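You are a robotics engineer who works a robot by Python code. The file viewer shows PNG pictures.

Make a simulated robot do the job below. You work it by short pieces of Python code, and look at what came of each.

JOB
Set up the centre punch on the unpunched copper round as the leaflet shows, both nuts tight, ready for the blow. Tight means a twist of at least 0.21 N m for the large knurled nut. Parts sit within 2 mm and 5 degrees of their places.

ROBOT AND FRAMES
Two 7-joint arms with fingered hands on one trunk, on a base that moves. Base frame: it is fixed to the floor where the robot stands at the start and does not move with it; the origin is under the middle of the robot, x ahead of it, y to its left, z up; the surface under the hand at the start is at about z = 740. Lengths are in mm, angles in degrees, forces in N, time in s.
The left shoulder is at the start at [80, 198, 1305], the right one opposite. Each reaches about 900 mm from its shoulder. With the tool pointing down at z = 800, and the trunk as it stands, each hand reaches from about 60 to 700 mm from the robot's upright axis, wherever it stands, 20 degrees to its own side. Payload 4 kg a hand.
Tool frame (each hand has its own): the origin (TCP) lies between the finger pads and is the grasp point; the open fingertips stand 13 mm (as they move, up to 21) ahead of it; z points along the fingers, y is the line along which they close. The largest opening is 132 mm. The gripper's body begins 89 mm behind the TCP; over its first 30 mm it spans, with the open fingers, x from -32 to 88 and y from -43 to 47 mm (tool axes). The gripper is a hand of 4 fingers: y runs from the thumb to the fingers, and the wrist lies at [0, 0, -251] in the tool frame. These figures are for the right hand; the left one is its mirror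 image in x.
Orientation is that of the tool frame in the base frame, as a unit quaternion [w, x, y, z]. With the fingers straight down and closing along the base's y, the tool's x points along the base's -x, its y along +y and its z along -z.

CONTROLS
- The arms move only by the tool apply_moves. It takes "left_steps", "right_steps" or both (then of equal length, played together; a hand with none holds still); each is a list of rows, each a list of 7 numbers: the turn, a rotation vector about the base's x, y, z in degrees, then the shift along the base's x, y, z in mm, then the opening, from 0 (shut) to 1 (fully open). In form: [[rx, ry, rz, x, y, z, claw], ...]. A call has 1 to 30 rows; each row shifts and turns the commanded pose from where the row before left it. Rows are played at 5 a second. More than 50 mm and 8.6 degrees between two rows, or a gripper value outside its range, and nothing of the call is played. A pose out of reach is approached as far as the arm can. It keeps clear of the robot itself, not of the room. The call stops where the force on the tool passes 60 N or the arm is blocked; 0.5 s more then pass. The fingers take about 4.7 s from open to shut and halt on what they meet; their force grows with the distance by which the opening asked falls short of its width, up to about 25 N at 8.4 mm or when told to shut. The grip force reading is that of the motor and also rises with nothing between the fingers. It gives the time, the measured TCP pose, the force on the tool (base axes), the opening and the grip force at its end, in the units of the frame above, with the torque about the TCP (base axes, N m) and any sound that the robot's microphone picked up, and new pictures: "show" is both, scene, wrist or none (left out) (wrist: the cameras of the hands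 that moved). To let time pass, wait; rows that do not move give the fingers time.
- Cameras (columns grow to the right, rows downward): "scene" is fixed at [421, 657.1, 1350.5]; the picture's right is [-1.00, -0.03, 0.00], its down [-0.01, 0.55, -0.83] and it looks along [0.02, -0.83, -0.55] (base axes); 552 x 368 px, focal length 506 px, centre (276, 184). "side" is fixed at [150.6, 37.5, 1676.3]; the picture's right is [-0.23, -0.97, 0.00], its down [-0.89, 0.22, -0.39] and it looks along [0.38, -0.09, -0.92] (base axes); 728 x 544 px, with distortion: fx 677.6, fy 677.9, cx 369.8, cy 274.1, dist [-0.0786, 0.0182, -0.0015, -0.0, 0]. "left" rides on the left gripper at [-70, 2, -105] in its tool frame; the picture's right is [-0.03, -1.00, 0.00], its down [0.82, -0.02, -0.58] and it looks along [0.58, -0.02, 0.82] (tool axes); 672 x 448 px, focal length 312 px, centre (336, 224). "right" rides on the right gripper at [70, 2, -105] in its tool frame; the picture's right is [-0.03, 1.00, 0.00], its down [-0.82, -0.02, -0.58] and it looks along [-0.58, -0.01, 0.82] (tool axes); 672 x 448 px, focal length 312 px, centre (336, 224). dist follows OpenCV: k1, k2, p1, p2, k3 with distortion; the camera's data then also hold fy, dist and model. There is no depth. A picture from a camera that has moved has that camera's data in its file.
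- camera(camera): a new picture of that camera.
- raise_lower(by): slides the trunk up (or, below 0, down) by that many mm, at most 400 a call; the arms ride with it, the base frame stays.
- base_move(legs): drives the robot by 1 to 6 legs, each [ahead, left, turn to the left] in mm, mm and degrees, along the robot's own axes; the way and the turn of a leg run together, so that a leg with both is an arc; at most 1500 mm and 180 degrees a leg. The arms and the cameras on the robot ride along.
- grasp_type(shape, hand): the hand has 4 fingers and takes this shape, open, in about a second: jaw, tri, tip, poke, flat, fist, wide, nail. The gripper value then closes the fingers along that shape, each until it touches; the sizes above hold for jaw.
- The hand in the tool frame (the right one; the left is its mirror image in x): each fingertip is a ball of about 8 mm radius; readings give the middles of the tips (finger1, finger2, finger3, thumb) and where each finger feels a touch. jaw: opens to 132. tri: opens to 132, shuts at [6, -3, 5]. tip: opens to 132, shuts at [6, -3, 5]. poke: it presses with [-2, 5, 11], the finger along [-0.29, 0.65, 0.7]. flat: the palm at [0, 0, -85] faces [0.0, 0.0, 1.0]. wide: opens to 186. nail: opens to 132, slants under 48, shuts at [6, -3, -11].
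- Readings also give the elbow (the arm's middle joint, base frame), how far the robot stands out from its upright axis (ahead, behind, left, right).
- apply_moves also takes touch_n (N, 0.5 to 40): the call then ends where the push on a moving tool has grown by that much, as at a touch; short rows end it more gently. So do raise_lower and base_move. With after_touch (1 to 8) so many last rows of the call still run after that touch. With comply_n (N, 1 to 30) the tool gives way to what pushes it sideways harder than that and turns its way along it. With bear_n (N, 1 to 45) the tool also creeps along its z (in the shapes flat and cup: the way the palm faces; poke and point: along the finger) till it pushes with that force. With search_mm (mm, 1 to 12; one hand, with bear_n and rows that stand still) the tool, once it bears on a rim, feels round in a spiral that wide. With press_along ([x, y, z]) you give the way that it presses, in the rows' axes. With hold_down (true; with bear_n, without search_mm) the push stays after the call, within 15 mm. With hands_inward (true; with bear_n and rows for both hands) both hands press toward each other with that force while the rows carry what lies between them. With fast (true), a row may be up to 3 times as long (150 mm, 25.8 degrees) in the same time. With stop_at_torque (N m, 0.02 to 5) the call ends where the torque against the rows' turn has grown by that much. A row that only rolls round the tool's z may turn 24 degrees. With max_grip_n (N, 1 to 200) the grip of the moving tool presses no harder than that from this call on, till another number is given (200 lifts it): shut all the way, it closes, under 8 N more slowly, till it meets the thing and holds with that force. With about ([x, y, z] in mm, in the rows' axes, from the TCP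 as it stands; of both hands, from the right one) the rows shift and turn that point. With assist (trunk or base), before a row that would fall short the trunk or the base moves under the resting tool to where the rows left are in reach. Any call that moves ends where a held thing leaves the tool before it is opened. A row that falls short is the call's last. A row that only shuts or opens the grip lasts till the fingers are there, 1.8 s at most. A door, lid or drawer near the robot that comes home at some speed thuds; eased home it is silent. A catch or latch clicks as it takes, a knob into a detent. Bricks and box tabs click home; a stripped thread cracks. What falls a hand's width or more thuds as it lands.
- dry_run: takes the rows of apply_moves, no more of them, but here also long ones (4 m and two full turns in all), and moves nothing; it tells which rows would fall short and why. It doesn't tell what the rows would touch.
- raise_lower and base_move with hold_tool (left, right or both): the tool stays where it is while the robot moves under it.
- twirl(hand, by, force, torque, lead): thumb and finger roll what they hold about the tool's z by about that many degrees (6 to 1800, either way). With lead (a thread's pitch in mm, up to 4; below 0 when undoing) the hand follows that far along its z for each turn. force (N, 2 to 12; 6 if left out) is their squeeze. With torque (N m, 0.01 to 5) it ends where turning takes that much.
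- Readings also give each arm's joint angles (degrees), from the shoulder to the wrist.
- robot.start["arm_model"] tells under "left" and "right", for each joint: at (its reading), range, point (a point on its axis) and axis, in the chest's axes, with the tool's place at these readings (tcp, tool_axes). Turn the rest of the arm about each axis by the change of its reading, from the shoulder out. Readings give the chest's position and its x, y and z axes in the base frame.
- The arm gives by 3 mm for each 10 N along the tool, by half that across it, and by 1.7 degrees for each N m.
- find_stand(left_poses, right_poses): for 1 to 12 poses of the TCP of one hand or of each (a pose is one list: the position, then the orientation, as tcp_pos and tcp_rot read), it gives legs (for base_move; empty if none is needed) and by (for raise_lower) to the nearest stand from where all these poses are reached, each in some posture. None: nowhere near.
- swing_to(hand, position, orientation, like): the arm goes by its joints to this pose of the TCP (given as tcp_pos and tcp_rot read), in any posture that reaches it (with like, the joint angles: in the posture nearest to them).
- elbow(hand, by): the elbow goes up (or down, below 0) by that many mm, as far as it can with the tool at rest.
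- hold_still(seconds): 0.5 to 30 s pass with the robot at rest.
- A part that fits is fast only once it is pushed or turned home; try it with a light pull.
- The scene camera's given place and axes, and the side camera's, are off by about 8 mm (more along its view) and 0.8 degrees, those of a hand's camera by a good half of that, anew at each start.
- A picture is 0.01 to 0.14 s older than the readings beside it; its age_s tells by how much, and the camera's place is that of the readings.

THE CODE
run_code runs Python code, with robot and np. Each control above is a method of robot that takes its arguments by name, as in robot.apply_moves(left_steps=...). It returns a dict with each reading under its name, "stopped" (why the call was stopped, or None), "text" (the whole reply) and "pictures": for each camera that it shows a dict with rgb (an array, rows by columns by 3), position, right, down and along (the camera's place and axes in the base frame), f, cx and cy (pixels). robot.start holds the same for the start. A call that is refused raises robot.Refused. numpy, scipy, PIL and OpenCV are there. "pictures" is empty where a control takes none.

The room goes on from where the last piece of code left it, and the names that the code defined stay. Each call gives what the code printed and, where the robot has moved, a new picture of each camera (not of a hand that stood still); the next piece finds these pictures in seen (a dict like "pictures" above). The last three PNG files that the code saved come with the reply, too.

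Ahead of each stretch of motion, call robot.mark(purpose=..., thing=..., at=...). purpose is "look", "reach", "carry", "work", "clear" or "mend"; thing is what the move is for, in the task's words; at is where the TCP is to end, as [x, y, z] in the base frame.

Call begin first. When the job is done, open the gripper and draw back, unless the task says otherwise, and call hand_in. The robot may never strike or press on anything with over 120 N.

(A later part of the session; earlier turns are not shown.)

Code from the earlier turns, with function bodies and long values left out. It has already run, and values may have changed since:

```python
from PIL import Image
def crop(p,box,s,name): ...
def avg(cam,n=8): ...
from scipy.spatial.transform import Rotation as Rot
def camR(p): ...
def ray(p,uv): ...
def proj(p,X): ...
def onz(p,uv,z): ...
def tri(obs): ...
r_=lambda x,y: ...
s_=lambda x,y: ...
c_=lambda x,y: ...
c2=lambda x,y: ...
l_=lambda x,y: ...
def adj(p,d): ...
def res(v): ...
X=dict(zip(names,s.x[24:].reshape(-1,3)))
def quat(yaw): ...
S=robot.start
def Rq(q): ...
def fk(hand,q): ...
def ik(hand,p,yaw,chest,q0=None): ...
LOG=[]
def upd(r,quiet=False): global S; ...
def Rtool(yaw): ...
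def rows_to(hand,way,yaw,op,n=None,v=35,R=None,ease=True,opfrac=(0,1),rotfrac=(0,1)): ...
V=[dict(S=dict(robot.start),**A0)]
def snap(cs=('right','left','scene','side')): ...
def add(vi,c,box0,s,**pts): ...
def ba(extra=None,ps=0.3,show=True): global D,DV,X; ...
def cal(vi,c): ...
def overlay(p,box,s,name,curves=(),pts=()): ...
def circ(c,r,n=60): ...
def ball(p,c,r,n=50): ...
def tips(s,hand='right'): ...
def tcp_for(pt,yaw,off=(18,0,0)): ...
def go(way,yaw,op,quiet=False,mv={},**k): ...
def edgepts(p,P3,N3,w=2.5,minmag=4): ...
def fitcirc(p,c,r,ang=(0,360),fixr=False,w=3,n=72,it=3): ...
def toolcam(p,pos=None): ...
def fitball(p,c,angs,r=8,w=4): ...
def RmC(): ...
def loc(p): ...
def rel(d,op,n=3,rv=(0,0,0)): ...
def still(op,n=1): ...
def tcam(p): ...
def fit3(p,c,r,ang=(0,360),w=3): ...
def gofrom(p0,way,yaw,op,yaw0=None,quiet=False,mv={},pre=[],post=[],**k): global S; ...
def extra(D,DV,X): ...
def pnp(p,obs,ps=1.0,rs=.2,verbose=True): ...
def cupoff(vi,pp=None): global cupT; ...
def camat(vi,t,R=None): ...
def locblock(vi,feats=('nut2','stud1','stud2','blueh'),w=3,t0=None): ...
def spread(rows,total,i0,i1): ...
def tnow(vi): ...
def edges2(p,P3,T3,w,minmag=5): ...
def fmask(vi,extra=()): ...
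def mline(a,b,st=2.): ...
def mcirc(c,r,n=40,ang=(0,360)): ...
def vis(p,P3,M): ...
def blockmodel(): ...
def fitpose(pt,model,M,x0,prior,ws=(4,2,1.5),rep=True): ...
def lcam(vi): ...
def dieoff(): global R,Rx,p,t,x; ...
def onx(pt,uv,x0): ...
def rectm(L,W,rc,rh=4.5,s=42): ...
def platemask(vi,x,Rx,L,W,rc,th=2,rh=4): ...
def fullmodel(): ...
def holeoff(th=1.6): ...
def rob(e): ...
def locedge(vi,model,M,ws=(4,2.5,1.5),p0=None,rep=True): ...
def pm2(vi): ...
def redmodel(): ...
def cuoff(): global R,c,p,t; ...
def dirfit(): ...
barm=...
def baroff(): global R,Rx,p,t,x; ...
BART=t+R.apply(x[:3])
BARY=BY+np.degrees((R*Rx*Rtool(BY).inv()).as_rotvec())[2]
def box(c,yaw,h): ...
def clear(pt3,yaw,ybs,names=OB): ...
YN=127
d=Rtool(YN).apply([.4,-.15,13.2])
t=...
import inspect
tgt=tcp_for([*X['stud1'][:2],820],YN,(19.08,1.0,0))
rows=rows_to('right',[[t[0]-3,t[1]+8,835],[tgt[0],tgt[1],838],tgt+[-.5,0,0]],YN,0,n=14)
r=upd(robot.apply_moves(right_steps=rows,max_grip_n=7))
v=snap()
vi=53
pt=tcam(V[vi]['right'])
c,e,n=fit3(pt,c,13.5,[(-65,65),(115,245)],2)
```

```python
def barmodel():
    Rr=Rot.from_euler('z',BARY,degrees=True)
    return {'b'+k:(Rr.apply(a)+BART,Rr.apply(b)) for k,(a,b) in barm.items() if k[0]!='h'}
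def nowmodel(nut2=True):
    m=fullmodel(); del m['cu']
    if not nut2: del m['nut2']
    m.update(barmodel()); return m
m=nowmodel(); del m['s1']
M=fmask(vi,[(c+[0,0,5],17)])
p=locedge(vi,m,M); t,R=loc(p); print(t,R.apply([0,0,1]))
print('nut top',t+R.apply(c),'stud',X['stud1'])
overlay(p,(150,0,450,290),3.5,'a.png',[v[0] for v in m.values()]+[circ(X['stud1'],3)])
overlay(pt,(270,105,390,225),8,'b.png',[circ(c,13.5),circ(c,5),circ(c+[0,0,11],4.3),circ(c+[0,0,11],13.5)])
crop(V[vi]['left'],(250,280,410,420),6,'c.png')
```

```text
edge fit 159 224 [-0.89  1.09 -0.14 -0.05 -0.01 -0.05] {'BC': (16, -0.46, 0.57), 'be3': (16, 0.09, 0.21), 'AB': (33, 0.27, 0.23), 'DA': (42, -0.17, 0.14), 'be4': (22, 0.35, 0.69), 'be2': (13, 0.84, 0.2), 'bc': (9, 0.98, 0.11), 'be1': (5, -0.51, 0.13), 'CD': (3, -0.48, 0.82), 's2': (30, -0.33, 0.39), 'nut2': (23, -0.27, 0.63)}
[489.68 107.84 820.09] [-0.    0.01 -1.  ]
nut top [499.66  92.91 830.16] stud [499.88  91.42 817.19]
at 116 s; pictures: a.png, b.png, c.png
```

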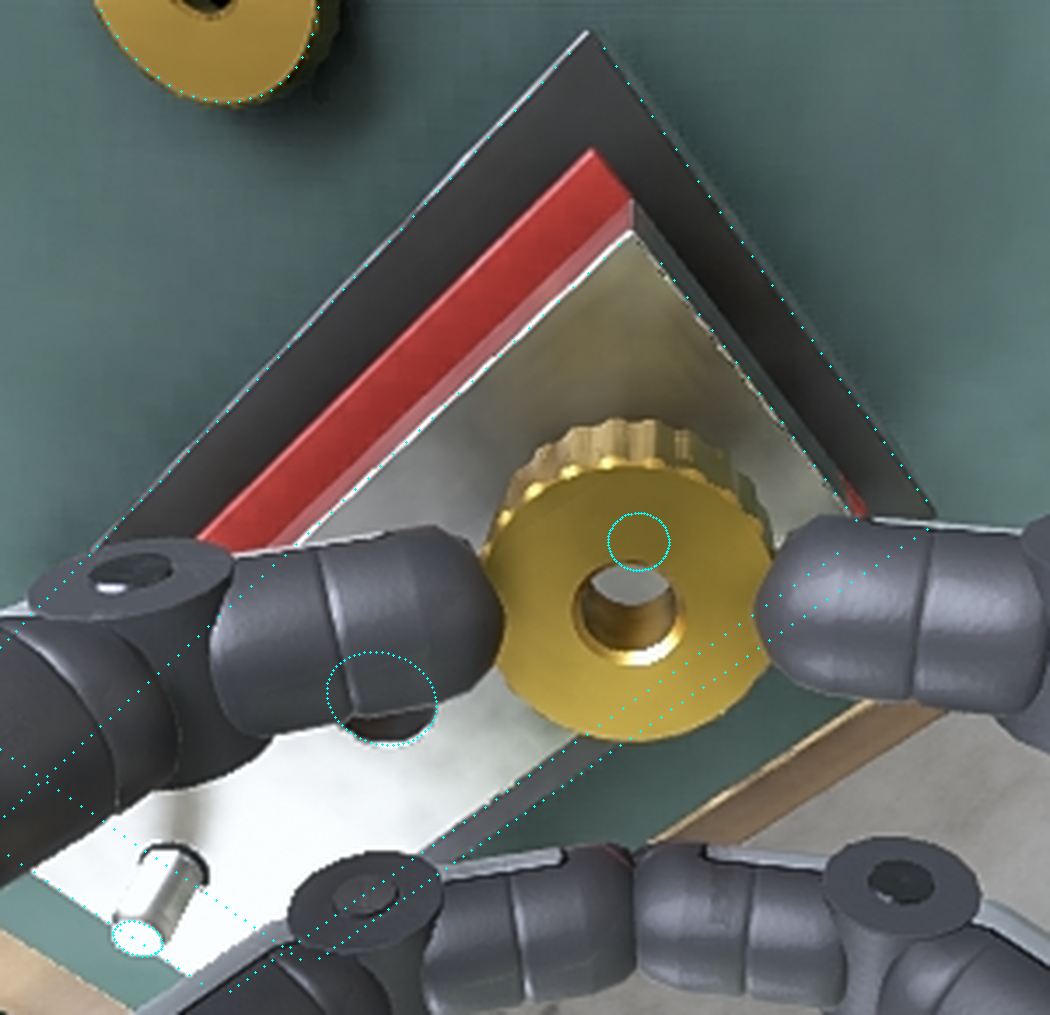

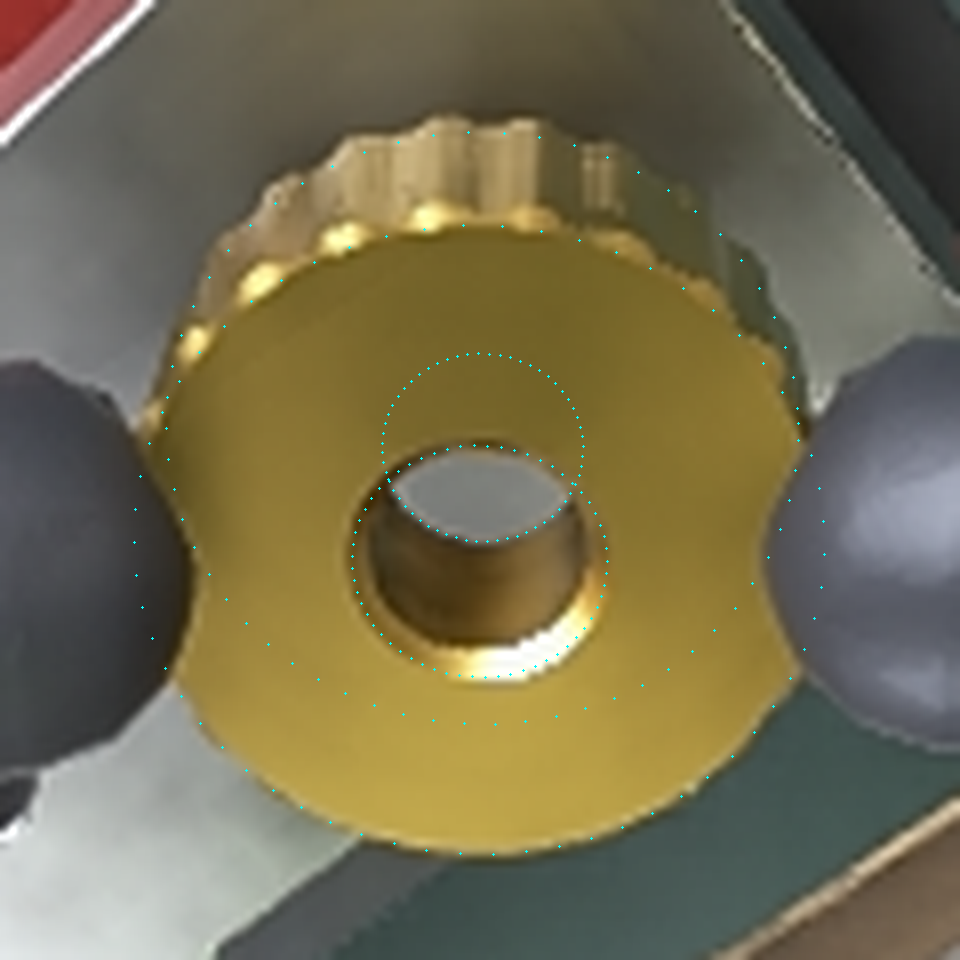

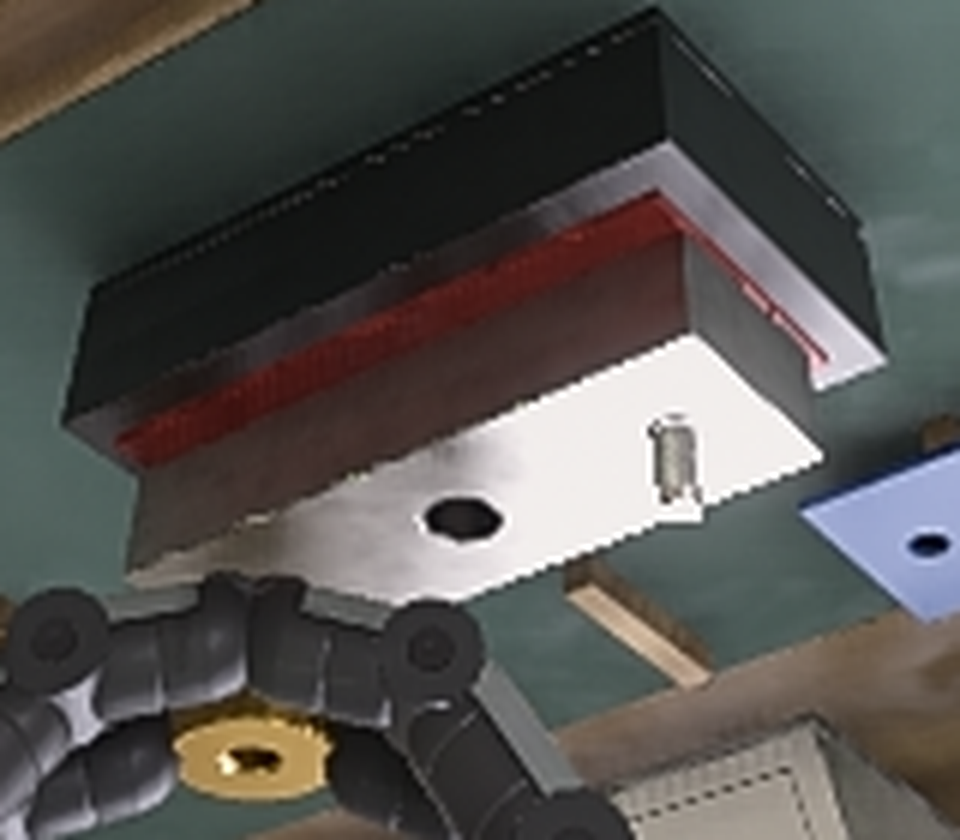

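```python
for k in (51,52,53):
    pt=tcam(V[k]['right'])
    print(k,fitcirc(pt,[19.08,1.06,-12.06],13.5,[(-65,65),(115,245)],w=2),fitcirc(pt,[19.08,1.06,-12.06],5.0,w=1.2),fitcirc(pt,[19.08,1.06,-12.06],13.5,[(115,245)],fixr=True,w=2))
ims=[Image.fromarray(V[k]['right']['rgb']).crop((280,110,380,220)).resize((600,660),Image.LANCZOS) for k in (51,52,53)]
Image.fromarray(np.hstack([np.array(i) for i in ims])).save('a.png')
pl=lcam(53)
cs=[t+R.apply(cc) for cc in ([19.08,1.06,-12.06],[17.84,1.05,-10.22])]; print(cs)
overlay(pl,(255,340,395,420),8,'b.png',[circ(cs[0],13.5),circ(BART,6.6),circ(X['stud2'],3)]+[v[0] for v in barmodel().values()],[cs[0],cs[1]])
```

```text
51 (array([ 18.82,   0.74, -12.06]), np.float64(13.6), np.float64(0.07), 50) (array([ 18.46,   0.75, -12.06]), np.float64(5.06), np.float64(0.03), 55) (array([ 18.7 ,   0.77, -12.06]), 13.5, np.float64(0.03), 26)
52 (array([ 19.08,   1.05, -12.06]), np.float64(13.5), np.float64(0.07), 49) (array([ 18.76,   1.05, -12.06]), np.float64(5.03), np.float64(0.03), 51) (array([ 19.08,   1.06, -12.06]), 13.5, np.float64(0.05), 26)
53 (array([ 18.75,   1.11, -12.06]), np.float64(13.22), np.float64(0.04), 43) (array([ 18.54,   1.06, -12.06]), np.float64(4.93), np.float64(0.08), 66) (array([ 19.09,   1.13, -12.06]), 13.5, np.float64(0.05), 26)
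[array([500.4 ,  91.9 , 831.99]), array([499.65,  92.91, 830.16])]
at 116 s; pictures: a.png, b.png
```

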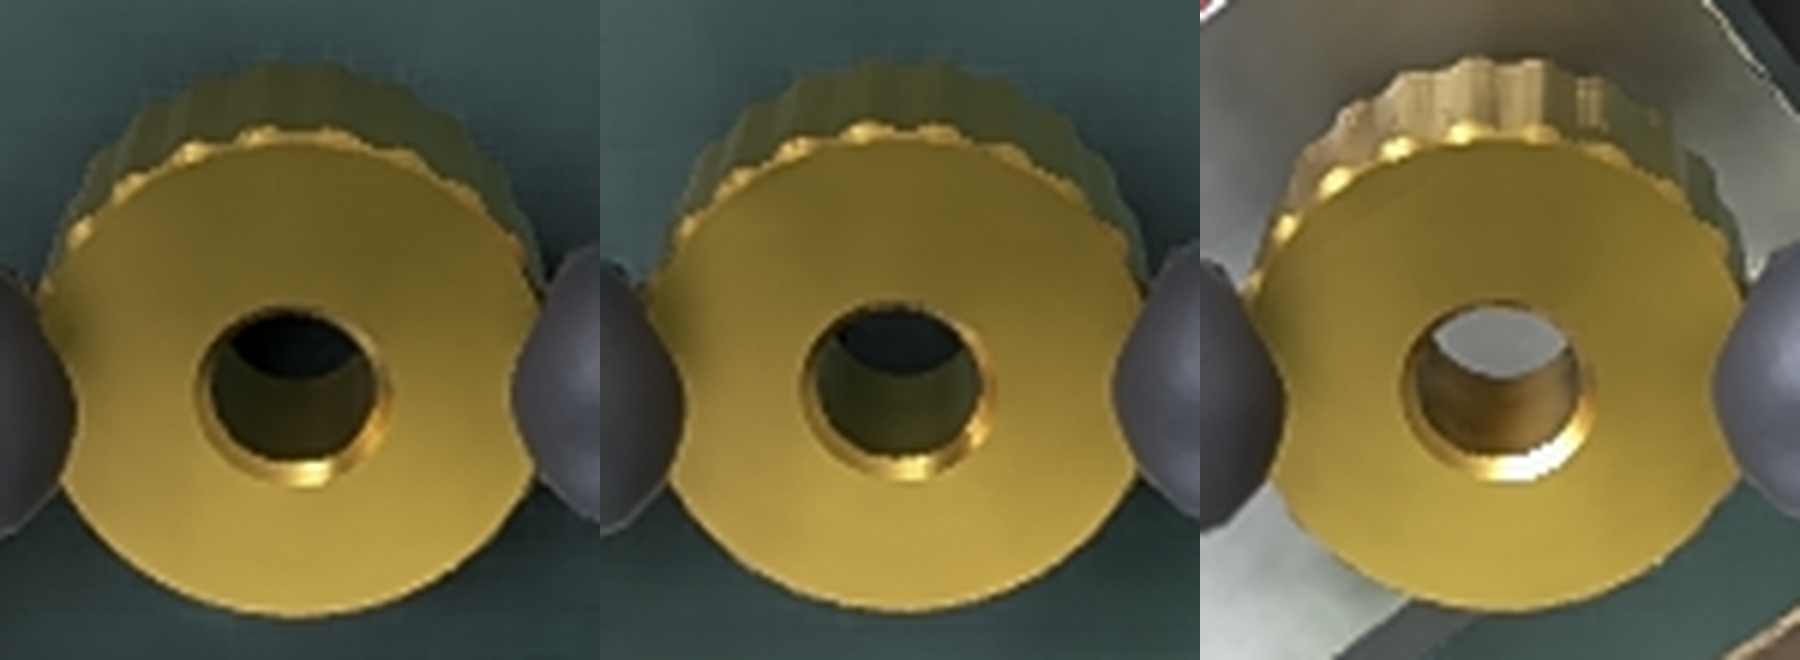

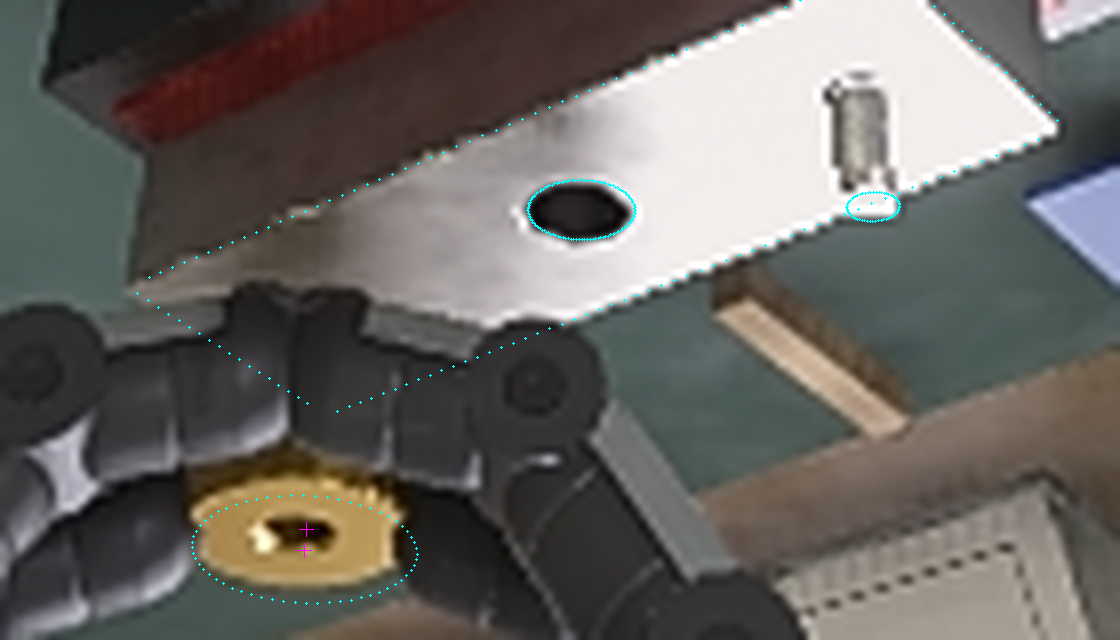

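```python
rows=[[0,0,0,.1,-1.0,0,0],[0,0,0,0,-.4,-.5,0]]+[[0,0,0,0,0,-.8,0]]*9
r=upd(robot.apply_moves(right_steps=rows,touch_n=2)); r=upd(robot.hold_still(seconds=.5),1); print(S['right_mean force']); v=snap(('right','left'))
vi=len(V)-1
pt=tcam(V[vi]['right']); c,e,n=fit3(pt,c,13.5,[(-65,65),(115,245)],2); print(c,e,n)
M=fmask(vi,[(c+[0,0,5],17)]); p=locedge(vi,m,M); t,R=loc(p); print(t,R.apply([0,0,1])); print('nut top',t+R.apply(c),'stud',X['stud1'])
overlay(p,(270,105,390,225),8,'a.png',[circ(X['stud1'],3),circ(t+R.apply(c),13.5)])
overlay(lcam(vi),(255,340,395,420),8,'b.png',[circ(t+R.apply(c),13.5)])
```

```text
clock: 118.5
right_tcp_pos: [488.9, 105.7, 812.7]
right_tcp_rot: [-0.002, 0.895, -0.445, -0.002]
right_ft_force: [0.0, -0.8, -0.4]
right_torque: [0.0, 0.02, 0.0]
right_gripper_width: 9.2
right_grasp_force: 6.9
right_shape: nail
right_fingertips: [[18.3, 19.3, -9.7], [-17.9, 6.5, -10.5], [-17.9, -5.4, -10.9], [17.9, -18.2, -9.7]]
right_touch: [[18.8, 15.4, -9.1], -, -, [17.7, -12.4, -10.4]]
right_joint angles: [-36.4, 16.5, 33.1, 45.5, 141.4, 116.7, -39.7]
right joints allow a turn about the tool's z of: [210.0, -140.0]
[-0.16, -0.13, -0.49]
view 54
[17.82  1.37 -9.75] 0.09 46
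edge fit 150 217 [-0.49  0.42  0.3  -0.07  0.05 -0.09] {'BC': (10, -0.51, 0.2), 'be3': (13, 0.07, 0.4), 'AB': (29, 0.58, 0.23), 'DA': (38, -0.19, 0.14), 'be4': (18, 0.35, 0.16), 'be2': (12, 0.92, 0.2), 'bc': (25, 0.44, 0.52), 'be1': (5, -0.69, 0.88), 'CD': (5, -0.92, 0.47), 's2': (30, -0.32, 0.57), 'nut2': (25, -0.33, 0.66)}
[489.57 106.42 812.13] [-0.    0.01 -1.  ]
nut top [499.28  91.32 821.71] stud [499.88  91.42 817.19]
at 119 s; pictures: scene, right, side, a.png, b.png
```

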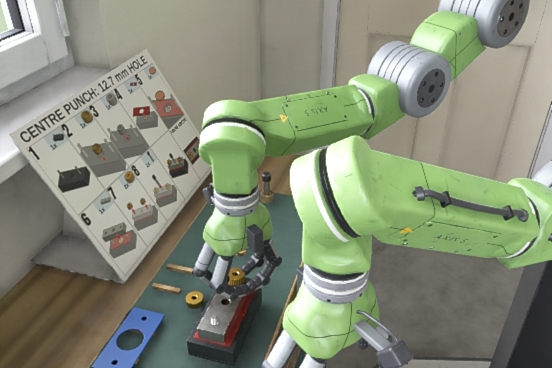

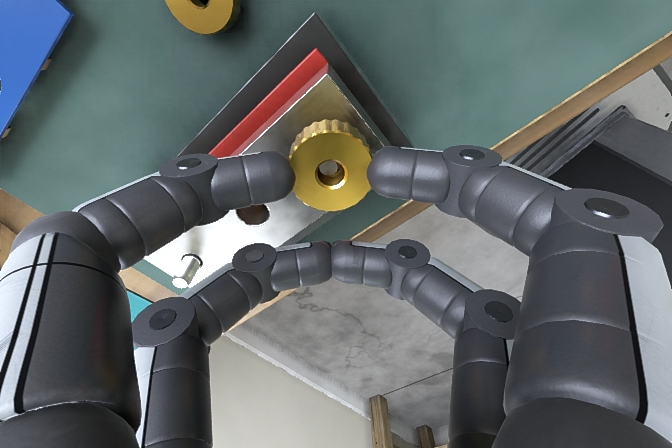

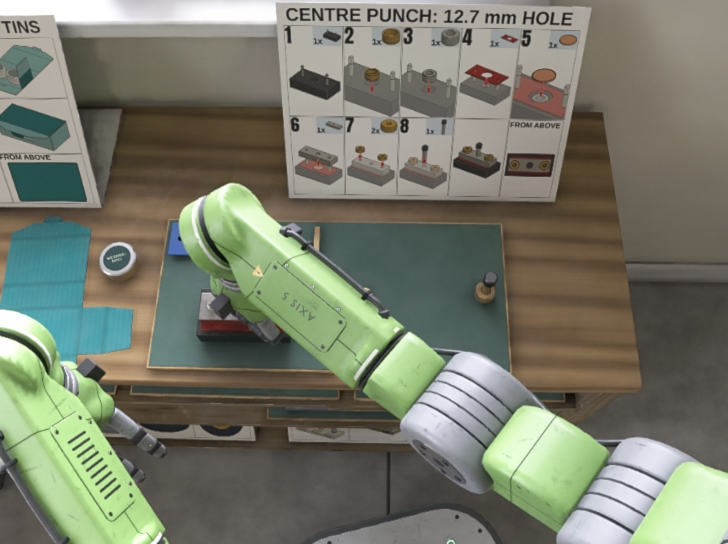

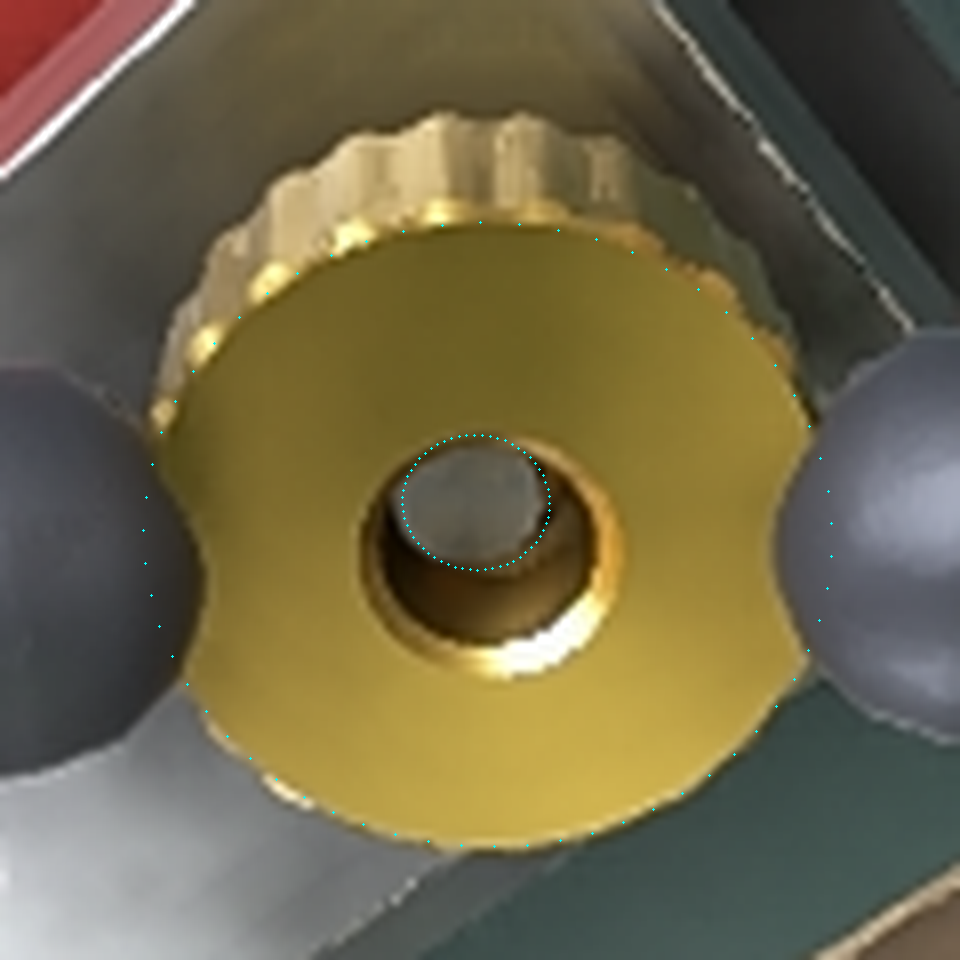

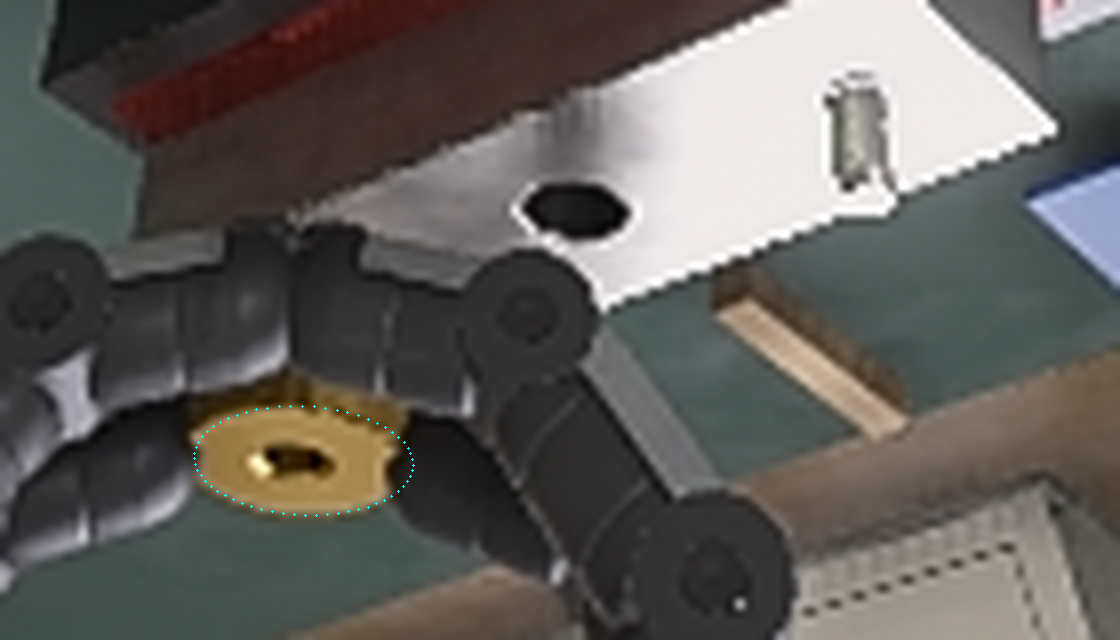

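```python
rows=[[0,0,0,.5,.1,-.8,0]]+[[0,0,0,0,0,-.8,0]]*9
r=upd(robot.apply_moves(right_steps=rows,touch_n=2)); v=snap(('right','left'))
def nutcheck(stud='stud1',m_=None,box=(270,105,390,225)):
    global c,t,R,p,vi
    vi=len(V)-1
    pt=tcam(V[vi]['right']); c,e,n=fit3(pt,c,13.5,[(-65,65),(115,245)],2); print('c',c,e,n)
    M=fmask(vi,[(c+[0,0,5],17)]); p=locedge(vi,m_ or m,M); t,R=loc(p); print('t',t,R.apply([0,0,1])); print('nut top',t+R.apply(c),'stud',X[stud],'stud in tool',R.inv().apply(X[stud]-t))
    overlay(p,box,8,'a.png',[circ(X[stud],3),circ(t+R.apply(c),13.5)])
    overlay(lcam(vi),(255,330,395,420),8,'b.png',[circ(t+R.apply(c),13.5)])
nutcheck()
```

```text
clock: 121.2
right_tcp_pos: [490.2, 105.9, 810.2]
right_tcp_rot: [-0.002, 0.895, -0.445, -0.002]
right_ft_force: [1.1, -0.4, 1.2]
right_torque: [-0.04, 0.0, -0.02]
right_gripper_width: 9.2
right_grasp_force: 7.2
right_shape: nail
right_fingertips: [[18.3, 19.3, -9.7], [-17.9, 6.5, -10.5], [-17.9, -5.4, -10.9], [17.9, -18.2, -9.7]]
right_touch: [[19.5, 15.1, -10.3], -, -, [18.1, -12.1, -9.9]]
right_joint angles: [-36.4, 17.0, 32.4, 45.2, 141.8, 115.9, -39.3]
right joints allow a turn about the tool's z of: [210.0, -140.0]
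stopped in row 8 (right hand): the force on the tool changed by as much as was asked; the commanded pose now lies on the row's line, as far along as the tool got
view 55
c [ 18.34   1.32 -10.8 ] 0.06 42
edge fit 139 212 [-1.2   0.01  1.27 -0.04 -0.02 -0.03] {'BC': (9, -0.69, 0.29), 'be3': (12, 0.1, 0.15), 'AB': (29, 0.59, 0.16), 'DA': (37, -0.19, 0.38), 'be4': (16, 0.16, 0.45), 'be2': (7, 1.33, 0.18), 'bc': (32, 0.52, 0.55), 'be1': (5, -0.25, 0.8), 'CD': (3, -1.23, 0.3), 's2': (23, -0.44, 0.7), 'nut2': (25, -0.37, 0.54)}
t [490.25 106.8  808.4 ] [-0.    0.01 -1.  ]
nut top [500.33  91.32 819.05] stud [499.88  91.42 817.19] stud in tool [17.99  1.62 -8.93]
at 121 s; pictures: scene, right, side, a.png, b.png
```

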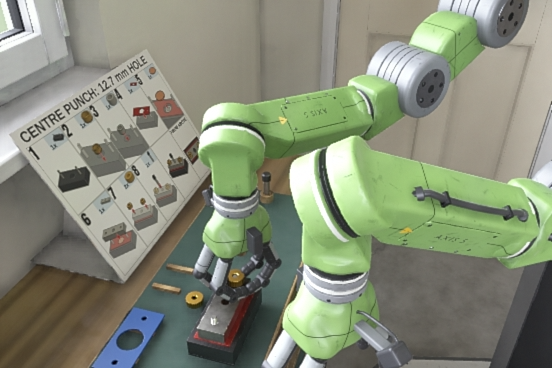

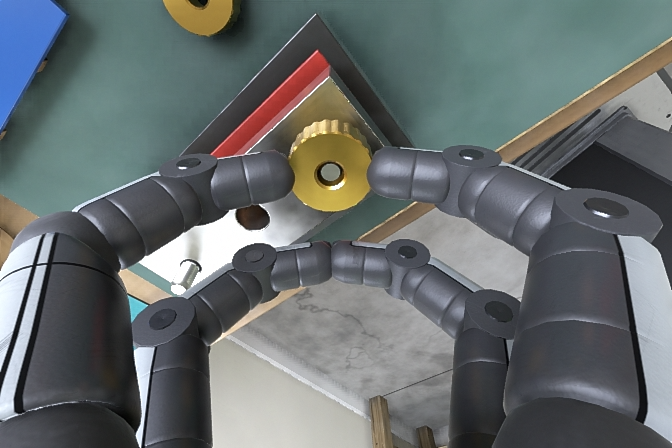

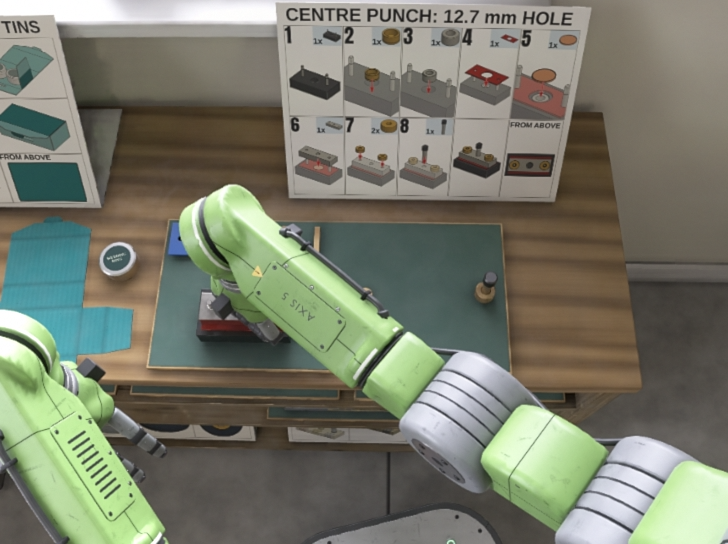

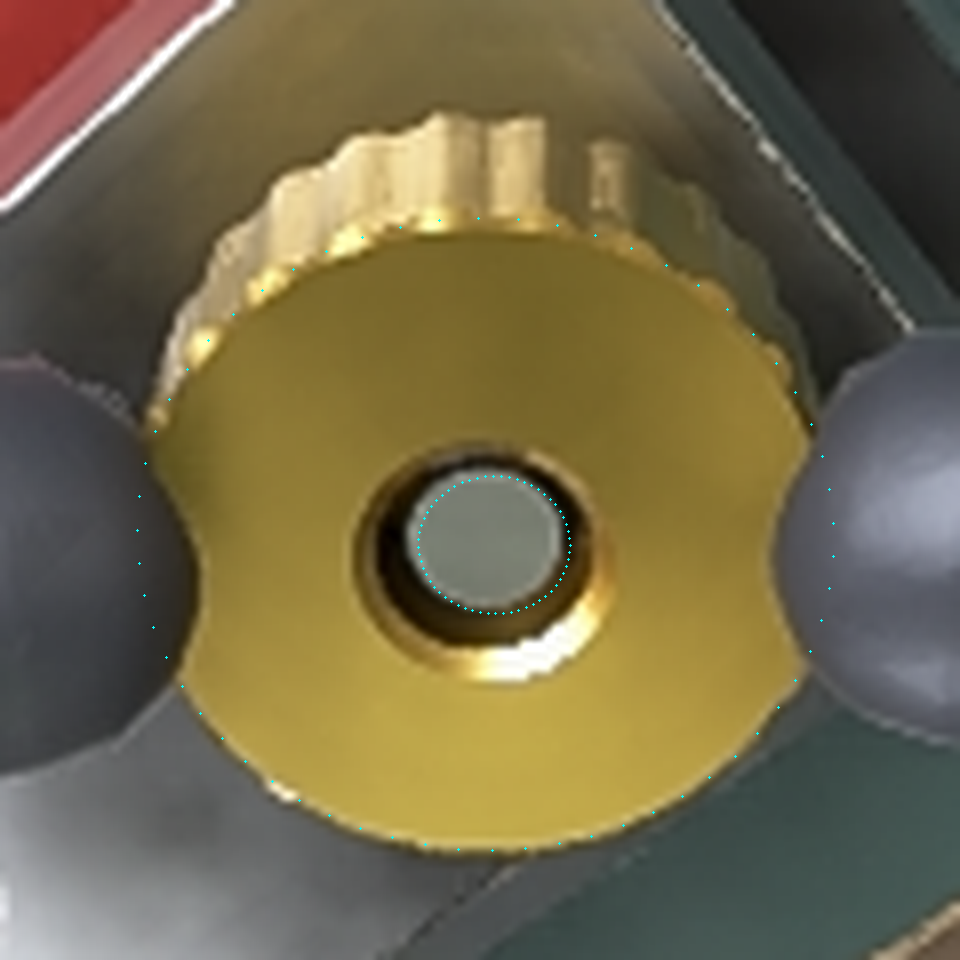

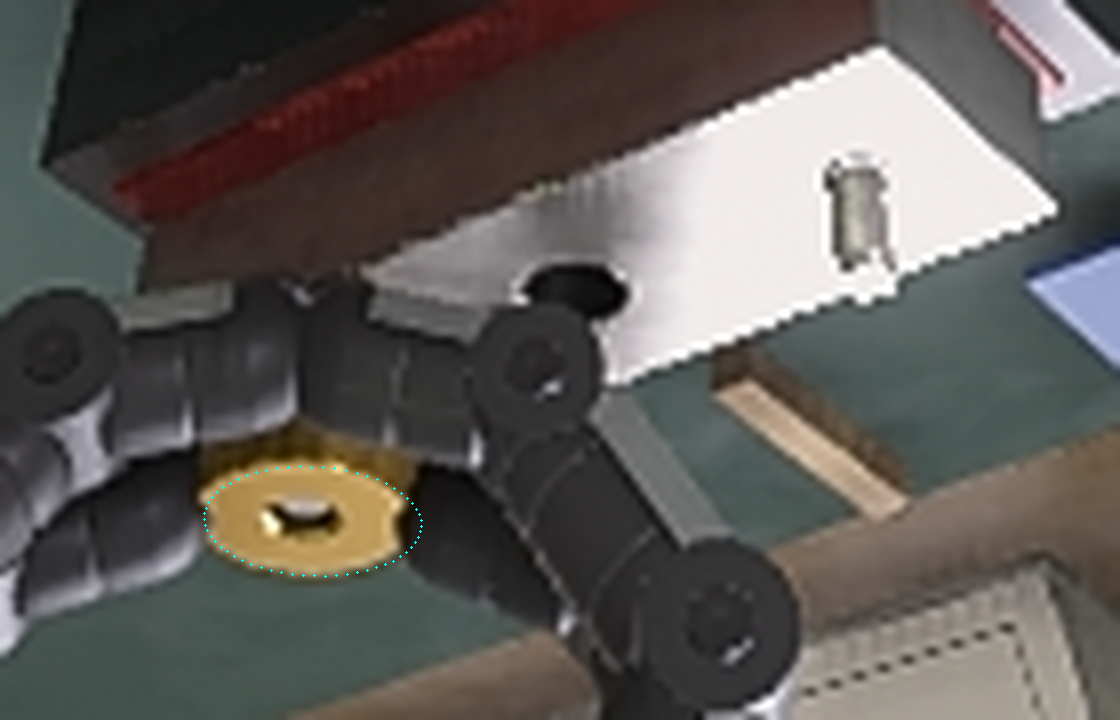

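```python
robot.mark(purpose='work',thing='first knurled nut',at=[float(t[0]),float(t[1]),804.])
r=robot.twirl(hand='right',by=15,lead=1.25,force=6); upd(r); print([k for k in r if k not in LOG[-2]]); v=snap(('right','left')); nutcheck()
```

```text
clock: 125.3
right_tcp_pos: [490.7, 106.1, 810.1]
right_tcp_rot: [-0.001, 0.831, -0.556, -0.003]
right_ft_force: [0.1, 0.9, 0.7]
right_mean force: [1.64, 1.35, 0.22]
right_torque: [-0.02, 0.0, 0.04]
right_gripper_width: 13.8
right_grasp_force: 0.0
right_shape: nail
right_fingertips: [[18.4, 17.1, -9.8], [-18.0, 8.6, -9.7], [-18.4, -8.5, -11.7], [18.4, -23.4, -10.7]]
right_touch: [[18.6, 10.3, -10.2], -, -, [18.4, -16.4, -10.0]]
right_joint angles: [-36.4, 17.7, 30.8, 46.5, 141.3, 116.4, -24.8]
fingers rolled: 15.0
strokes: 1
['fingers rolled', 'strokes']
view 56
c [ 19.27   1.42 -12.78] 0.18 12
edge fit 174 248 [-0.04  0.04  0.5   0.06  0.05  0.02] {'BC': (11, -0.17, 0.14), 'be3': (7, -0.23, 0.2), 'AB': (32, 1.3, 0.52), 'DA': (26, -0.64, 0.07), 'be4': (34, -0.1, 0.62), 'be2': (6, 0.78, 0.2), 'bh': (8, -0.34, 0.35), 'bc': (59, 0.14, 0.42), 'be1': (1, -0.29, 0.0), 'CD': (7, 0.21, 0.52), 'nut2': (52, 0.05, 0.32)}
t [490.41 106.76 808.52] [-0.  0. -1.]
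nut top [496.46  88.34 821.21] stud [499.88  91.42 817.19] stud in tool [17.74 -2.91 -8.75]
at 125 s; pictures: scene, right, side, a.png, b.png
```

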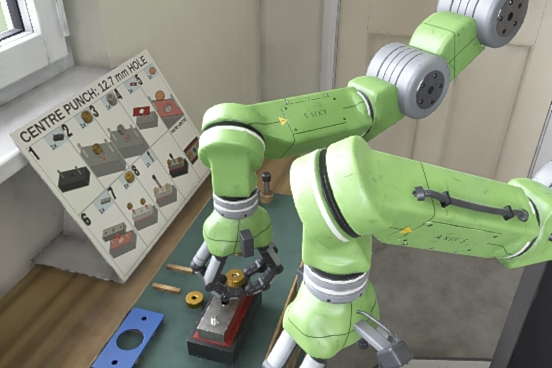

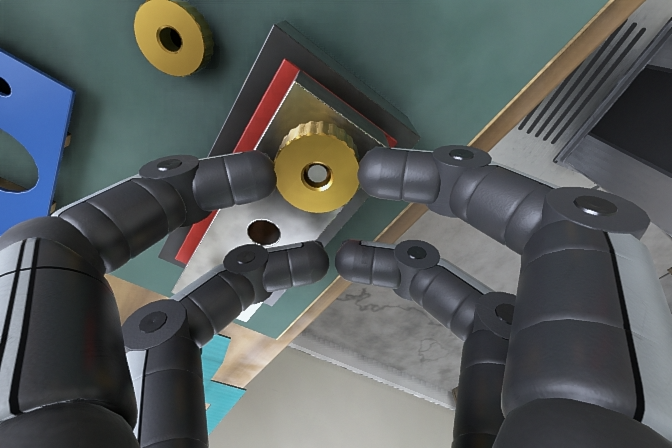

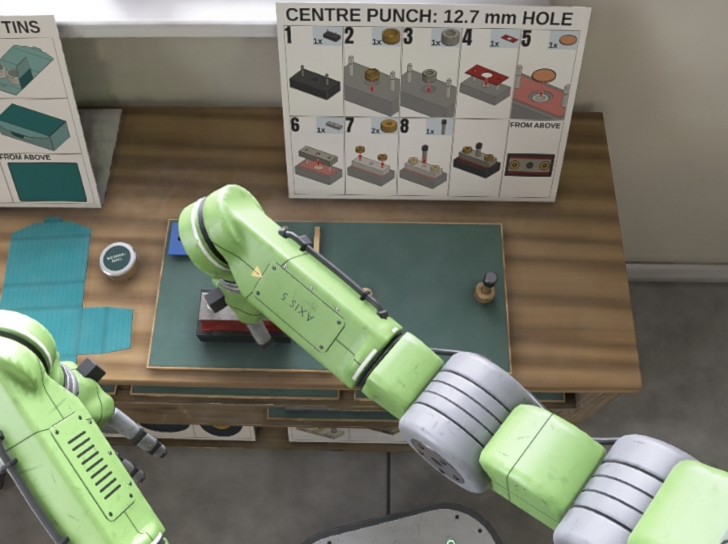

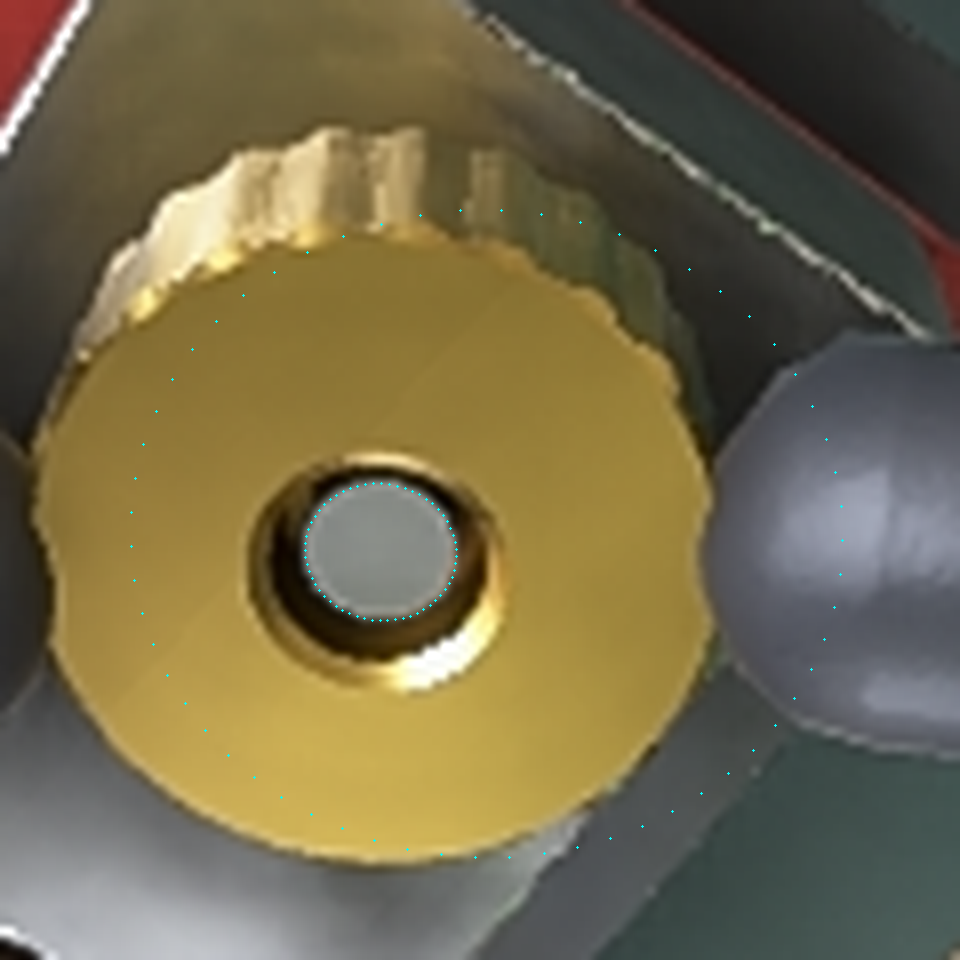

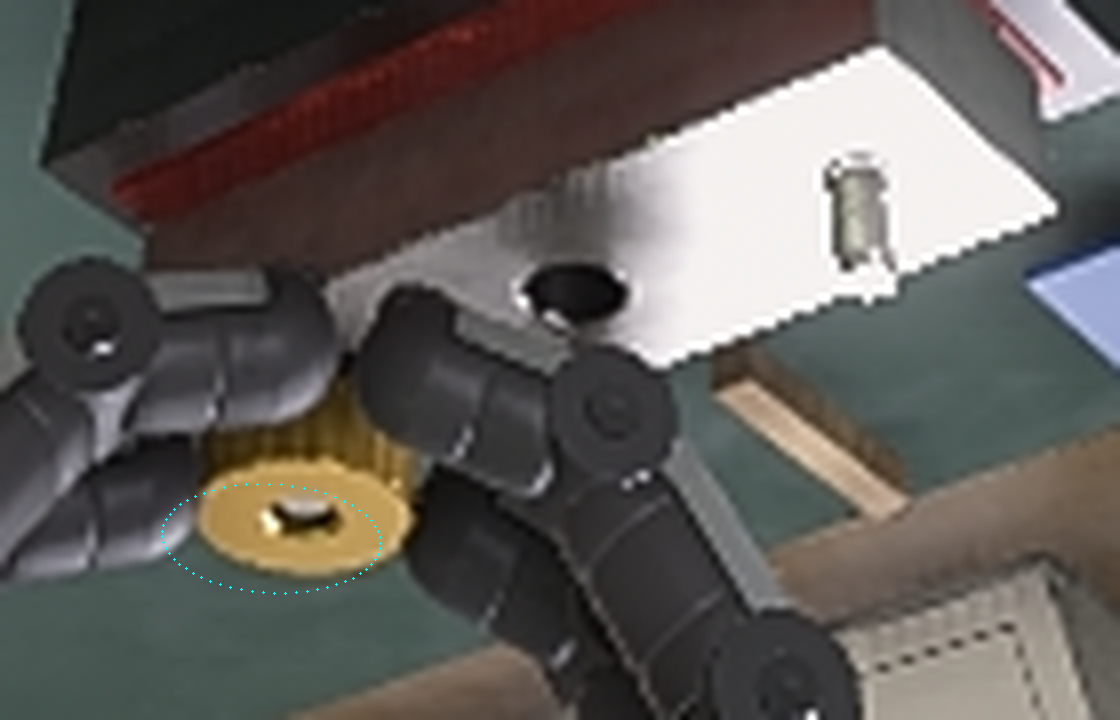

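```python
tg=np.array([*X['stud1'][:2],804.5]); d=tg-t; print(d)
robot.mark(purpose='reach',thing='first knurled nut',at=[float(x) for x in tg])
dy=R.apply([0,-2.9,0])
rows=[[0,0,0,*(dy*.5),34/132],[0,0,0,*(dy*.5),34/132]]+still(34,1)+rel(d-dy,34,4)
r=upd(robot.apply_moves(right_steps=rows,touch_n=8)); v=snap(('right','left'))
def studcheck(stud='stud1',top=818.5,show=True):
    global t,R,p,vi,st
    vi=len(V)-1; p0=camat(vi,tnow(vi)); t,R=loc(p0)
    M=fmask(vi,[(R.inv().apply(X[stud]-t)+[0,0,5],17)]); p=locedge(vi,m,M); t,R=loc(p); print('t',t,R.apply([0,0,1]))
    s=fitcirc(p,X[stud],3,w=2); st=R.inv().apply(s[0]-t); print('stud fit',s,'in tool',st)
    n=fitcirc(p,[*s[0][:2],top],13.3,w=2.5); o=p['position']; dd=n[0]-o; k=((s[0]-o)[:2]@dd[:2])/(dd[:2]@dd[:2]); print('nut',n,'top on axis',o+k*dd)
    u=proj(p,X[stud])[0]; box=tuple(int(x) for x in (u[0]-70,u[1]-70,u[0]+70,u[1]+60))
    if show:
        overlay(p,box,7,'a.png',[circ(X[stud],3),circ(o+k*dd,13.3)])
        overlay(lcam(vi),(255,330,395,420),7,'b.png',[circ(o+k*dd,13.5)])
studcheck()
```

```text
[  9.47 -15.34  -4.02]
clock: 127.3
right_tcp_pos: [499.4, 89.5, 803.5]
right_tcp_rot: [-0.001, 0.831, -0.556, -0.003]
right_ft_force: [0.6, 0.2, -0.4]
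right_torque: [0.01, 0.0, 0.01]
right_gripper_width: 34.3
right_grasp_force: 0.1
right_shape: nail
right_fingertips: [[18.8, 24.9, -10.4], [-18.7, 25.1, -9.9], [-17.6, -25.2, -10.7], [18.8, -25.0, -11.3]]
right_joint angles: [-34.2, 17.4, 30.5, 46.5, 141.8, 115.6, -26.5]
right joints allow a turn about the tool's z of: [200.0, -150.0]
view 57
edge fit 249 331 [-0.44 -0.32 -0.91  0.1  -0.07  0.01] {'BC': (42, -0.08, 0.27), 'be3': (18, 0.11, 0.46), 'AB': (20, 0.21, 0.51), 'DA': (23, -0.67, 0.38), 'be4': (25, -0.3, 0.56), 'be2': (41, 0.01, 0.31), 'bh': (20, 0.18, 0.45), 'bc': (18, 0.12, 0.26), 'be1': (11, -0.48, 0.79), 'CD': (3, 0.26, 0.82), 's2': (29, -0.42, 0.31), 'nut2': (60, -0.01, 0.5)}
t [500.    90.09 804.12] [-0.  0. -1.]
stud fit (array([499.93,  91.47, 817.19]), np.float64(3.06), np.float64(0.03), 70) in tool [ -1.35  -0.46 -13.06]
nut (array([499.7 ,  92.05, 818.5 ]), np.float64(13.52), np.float64(0.05), 66) top on axis [499.89  91.45 819.33]
at 127 s; pictures: scene, right, side, a.png, b.png
```

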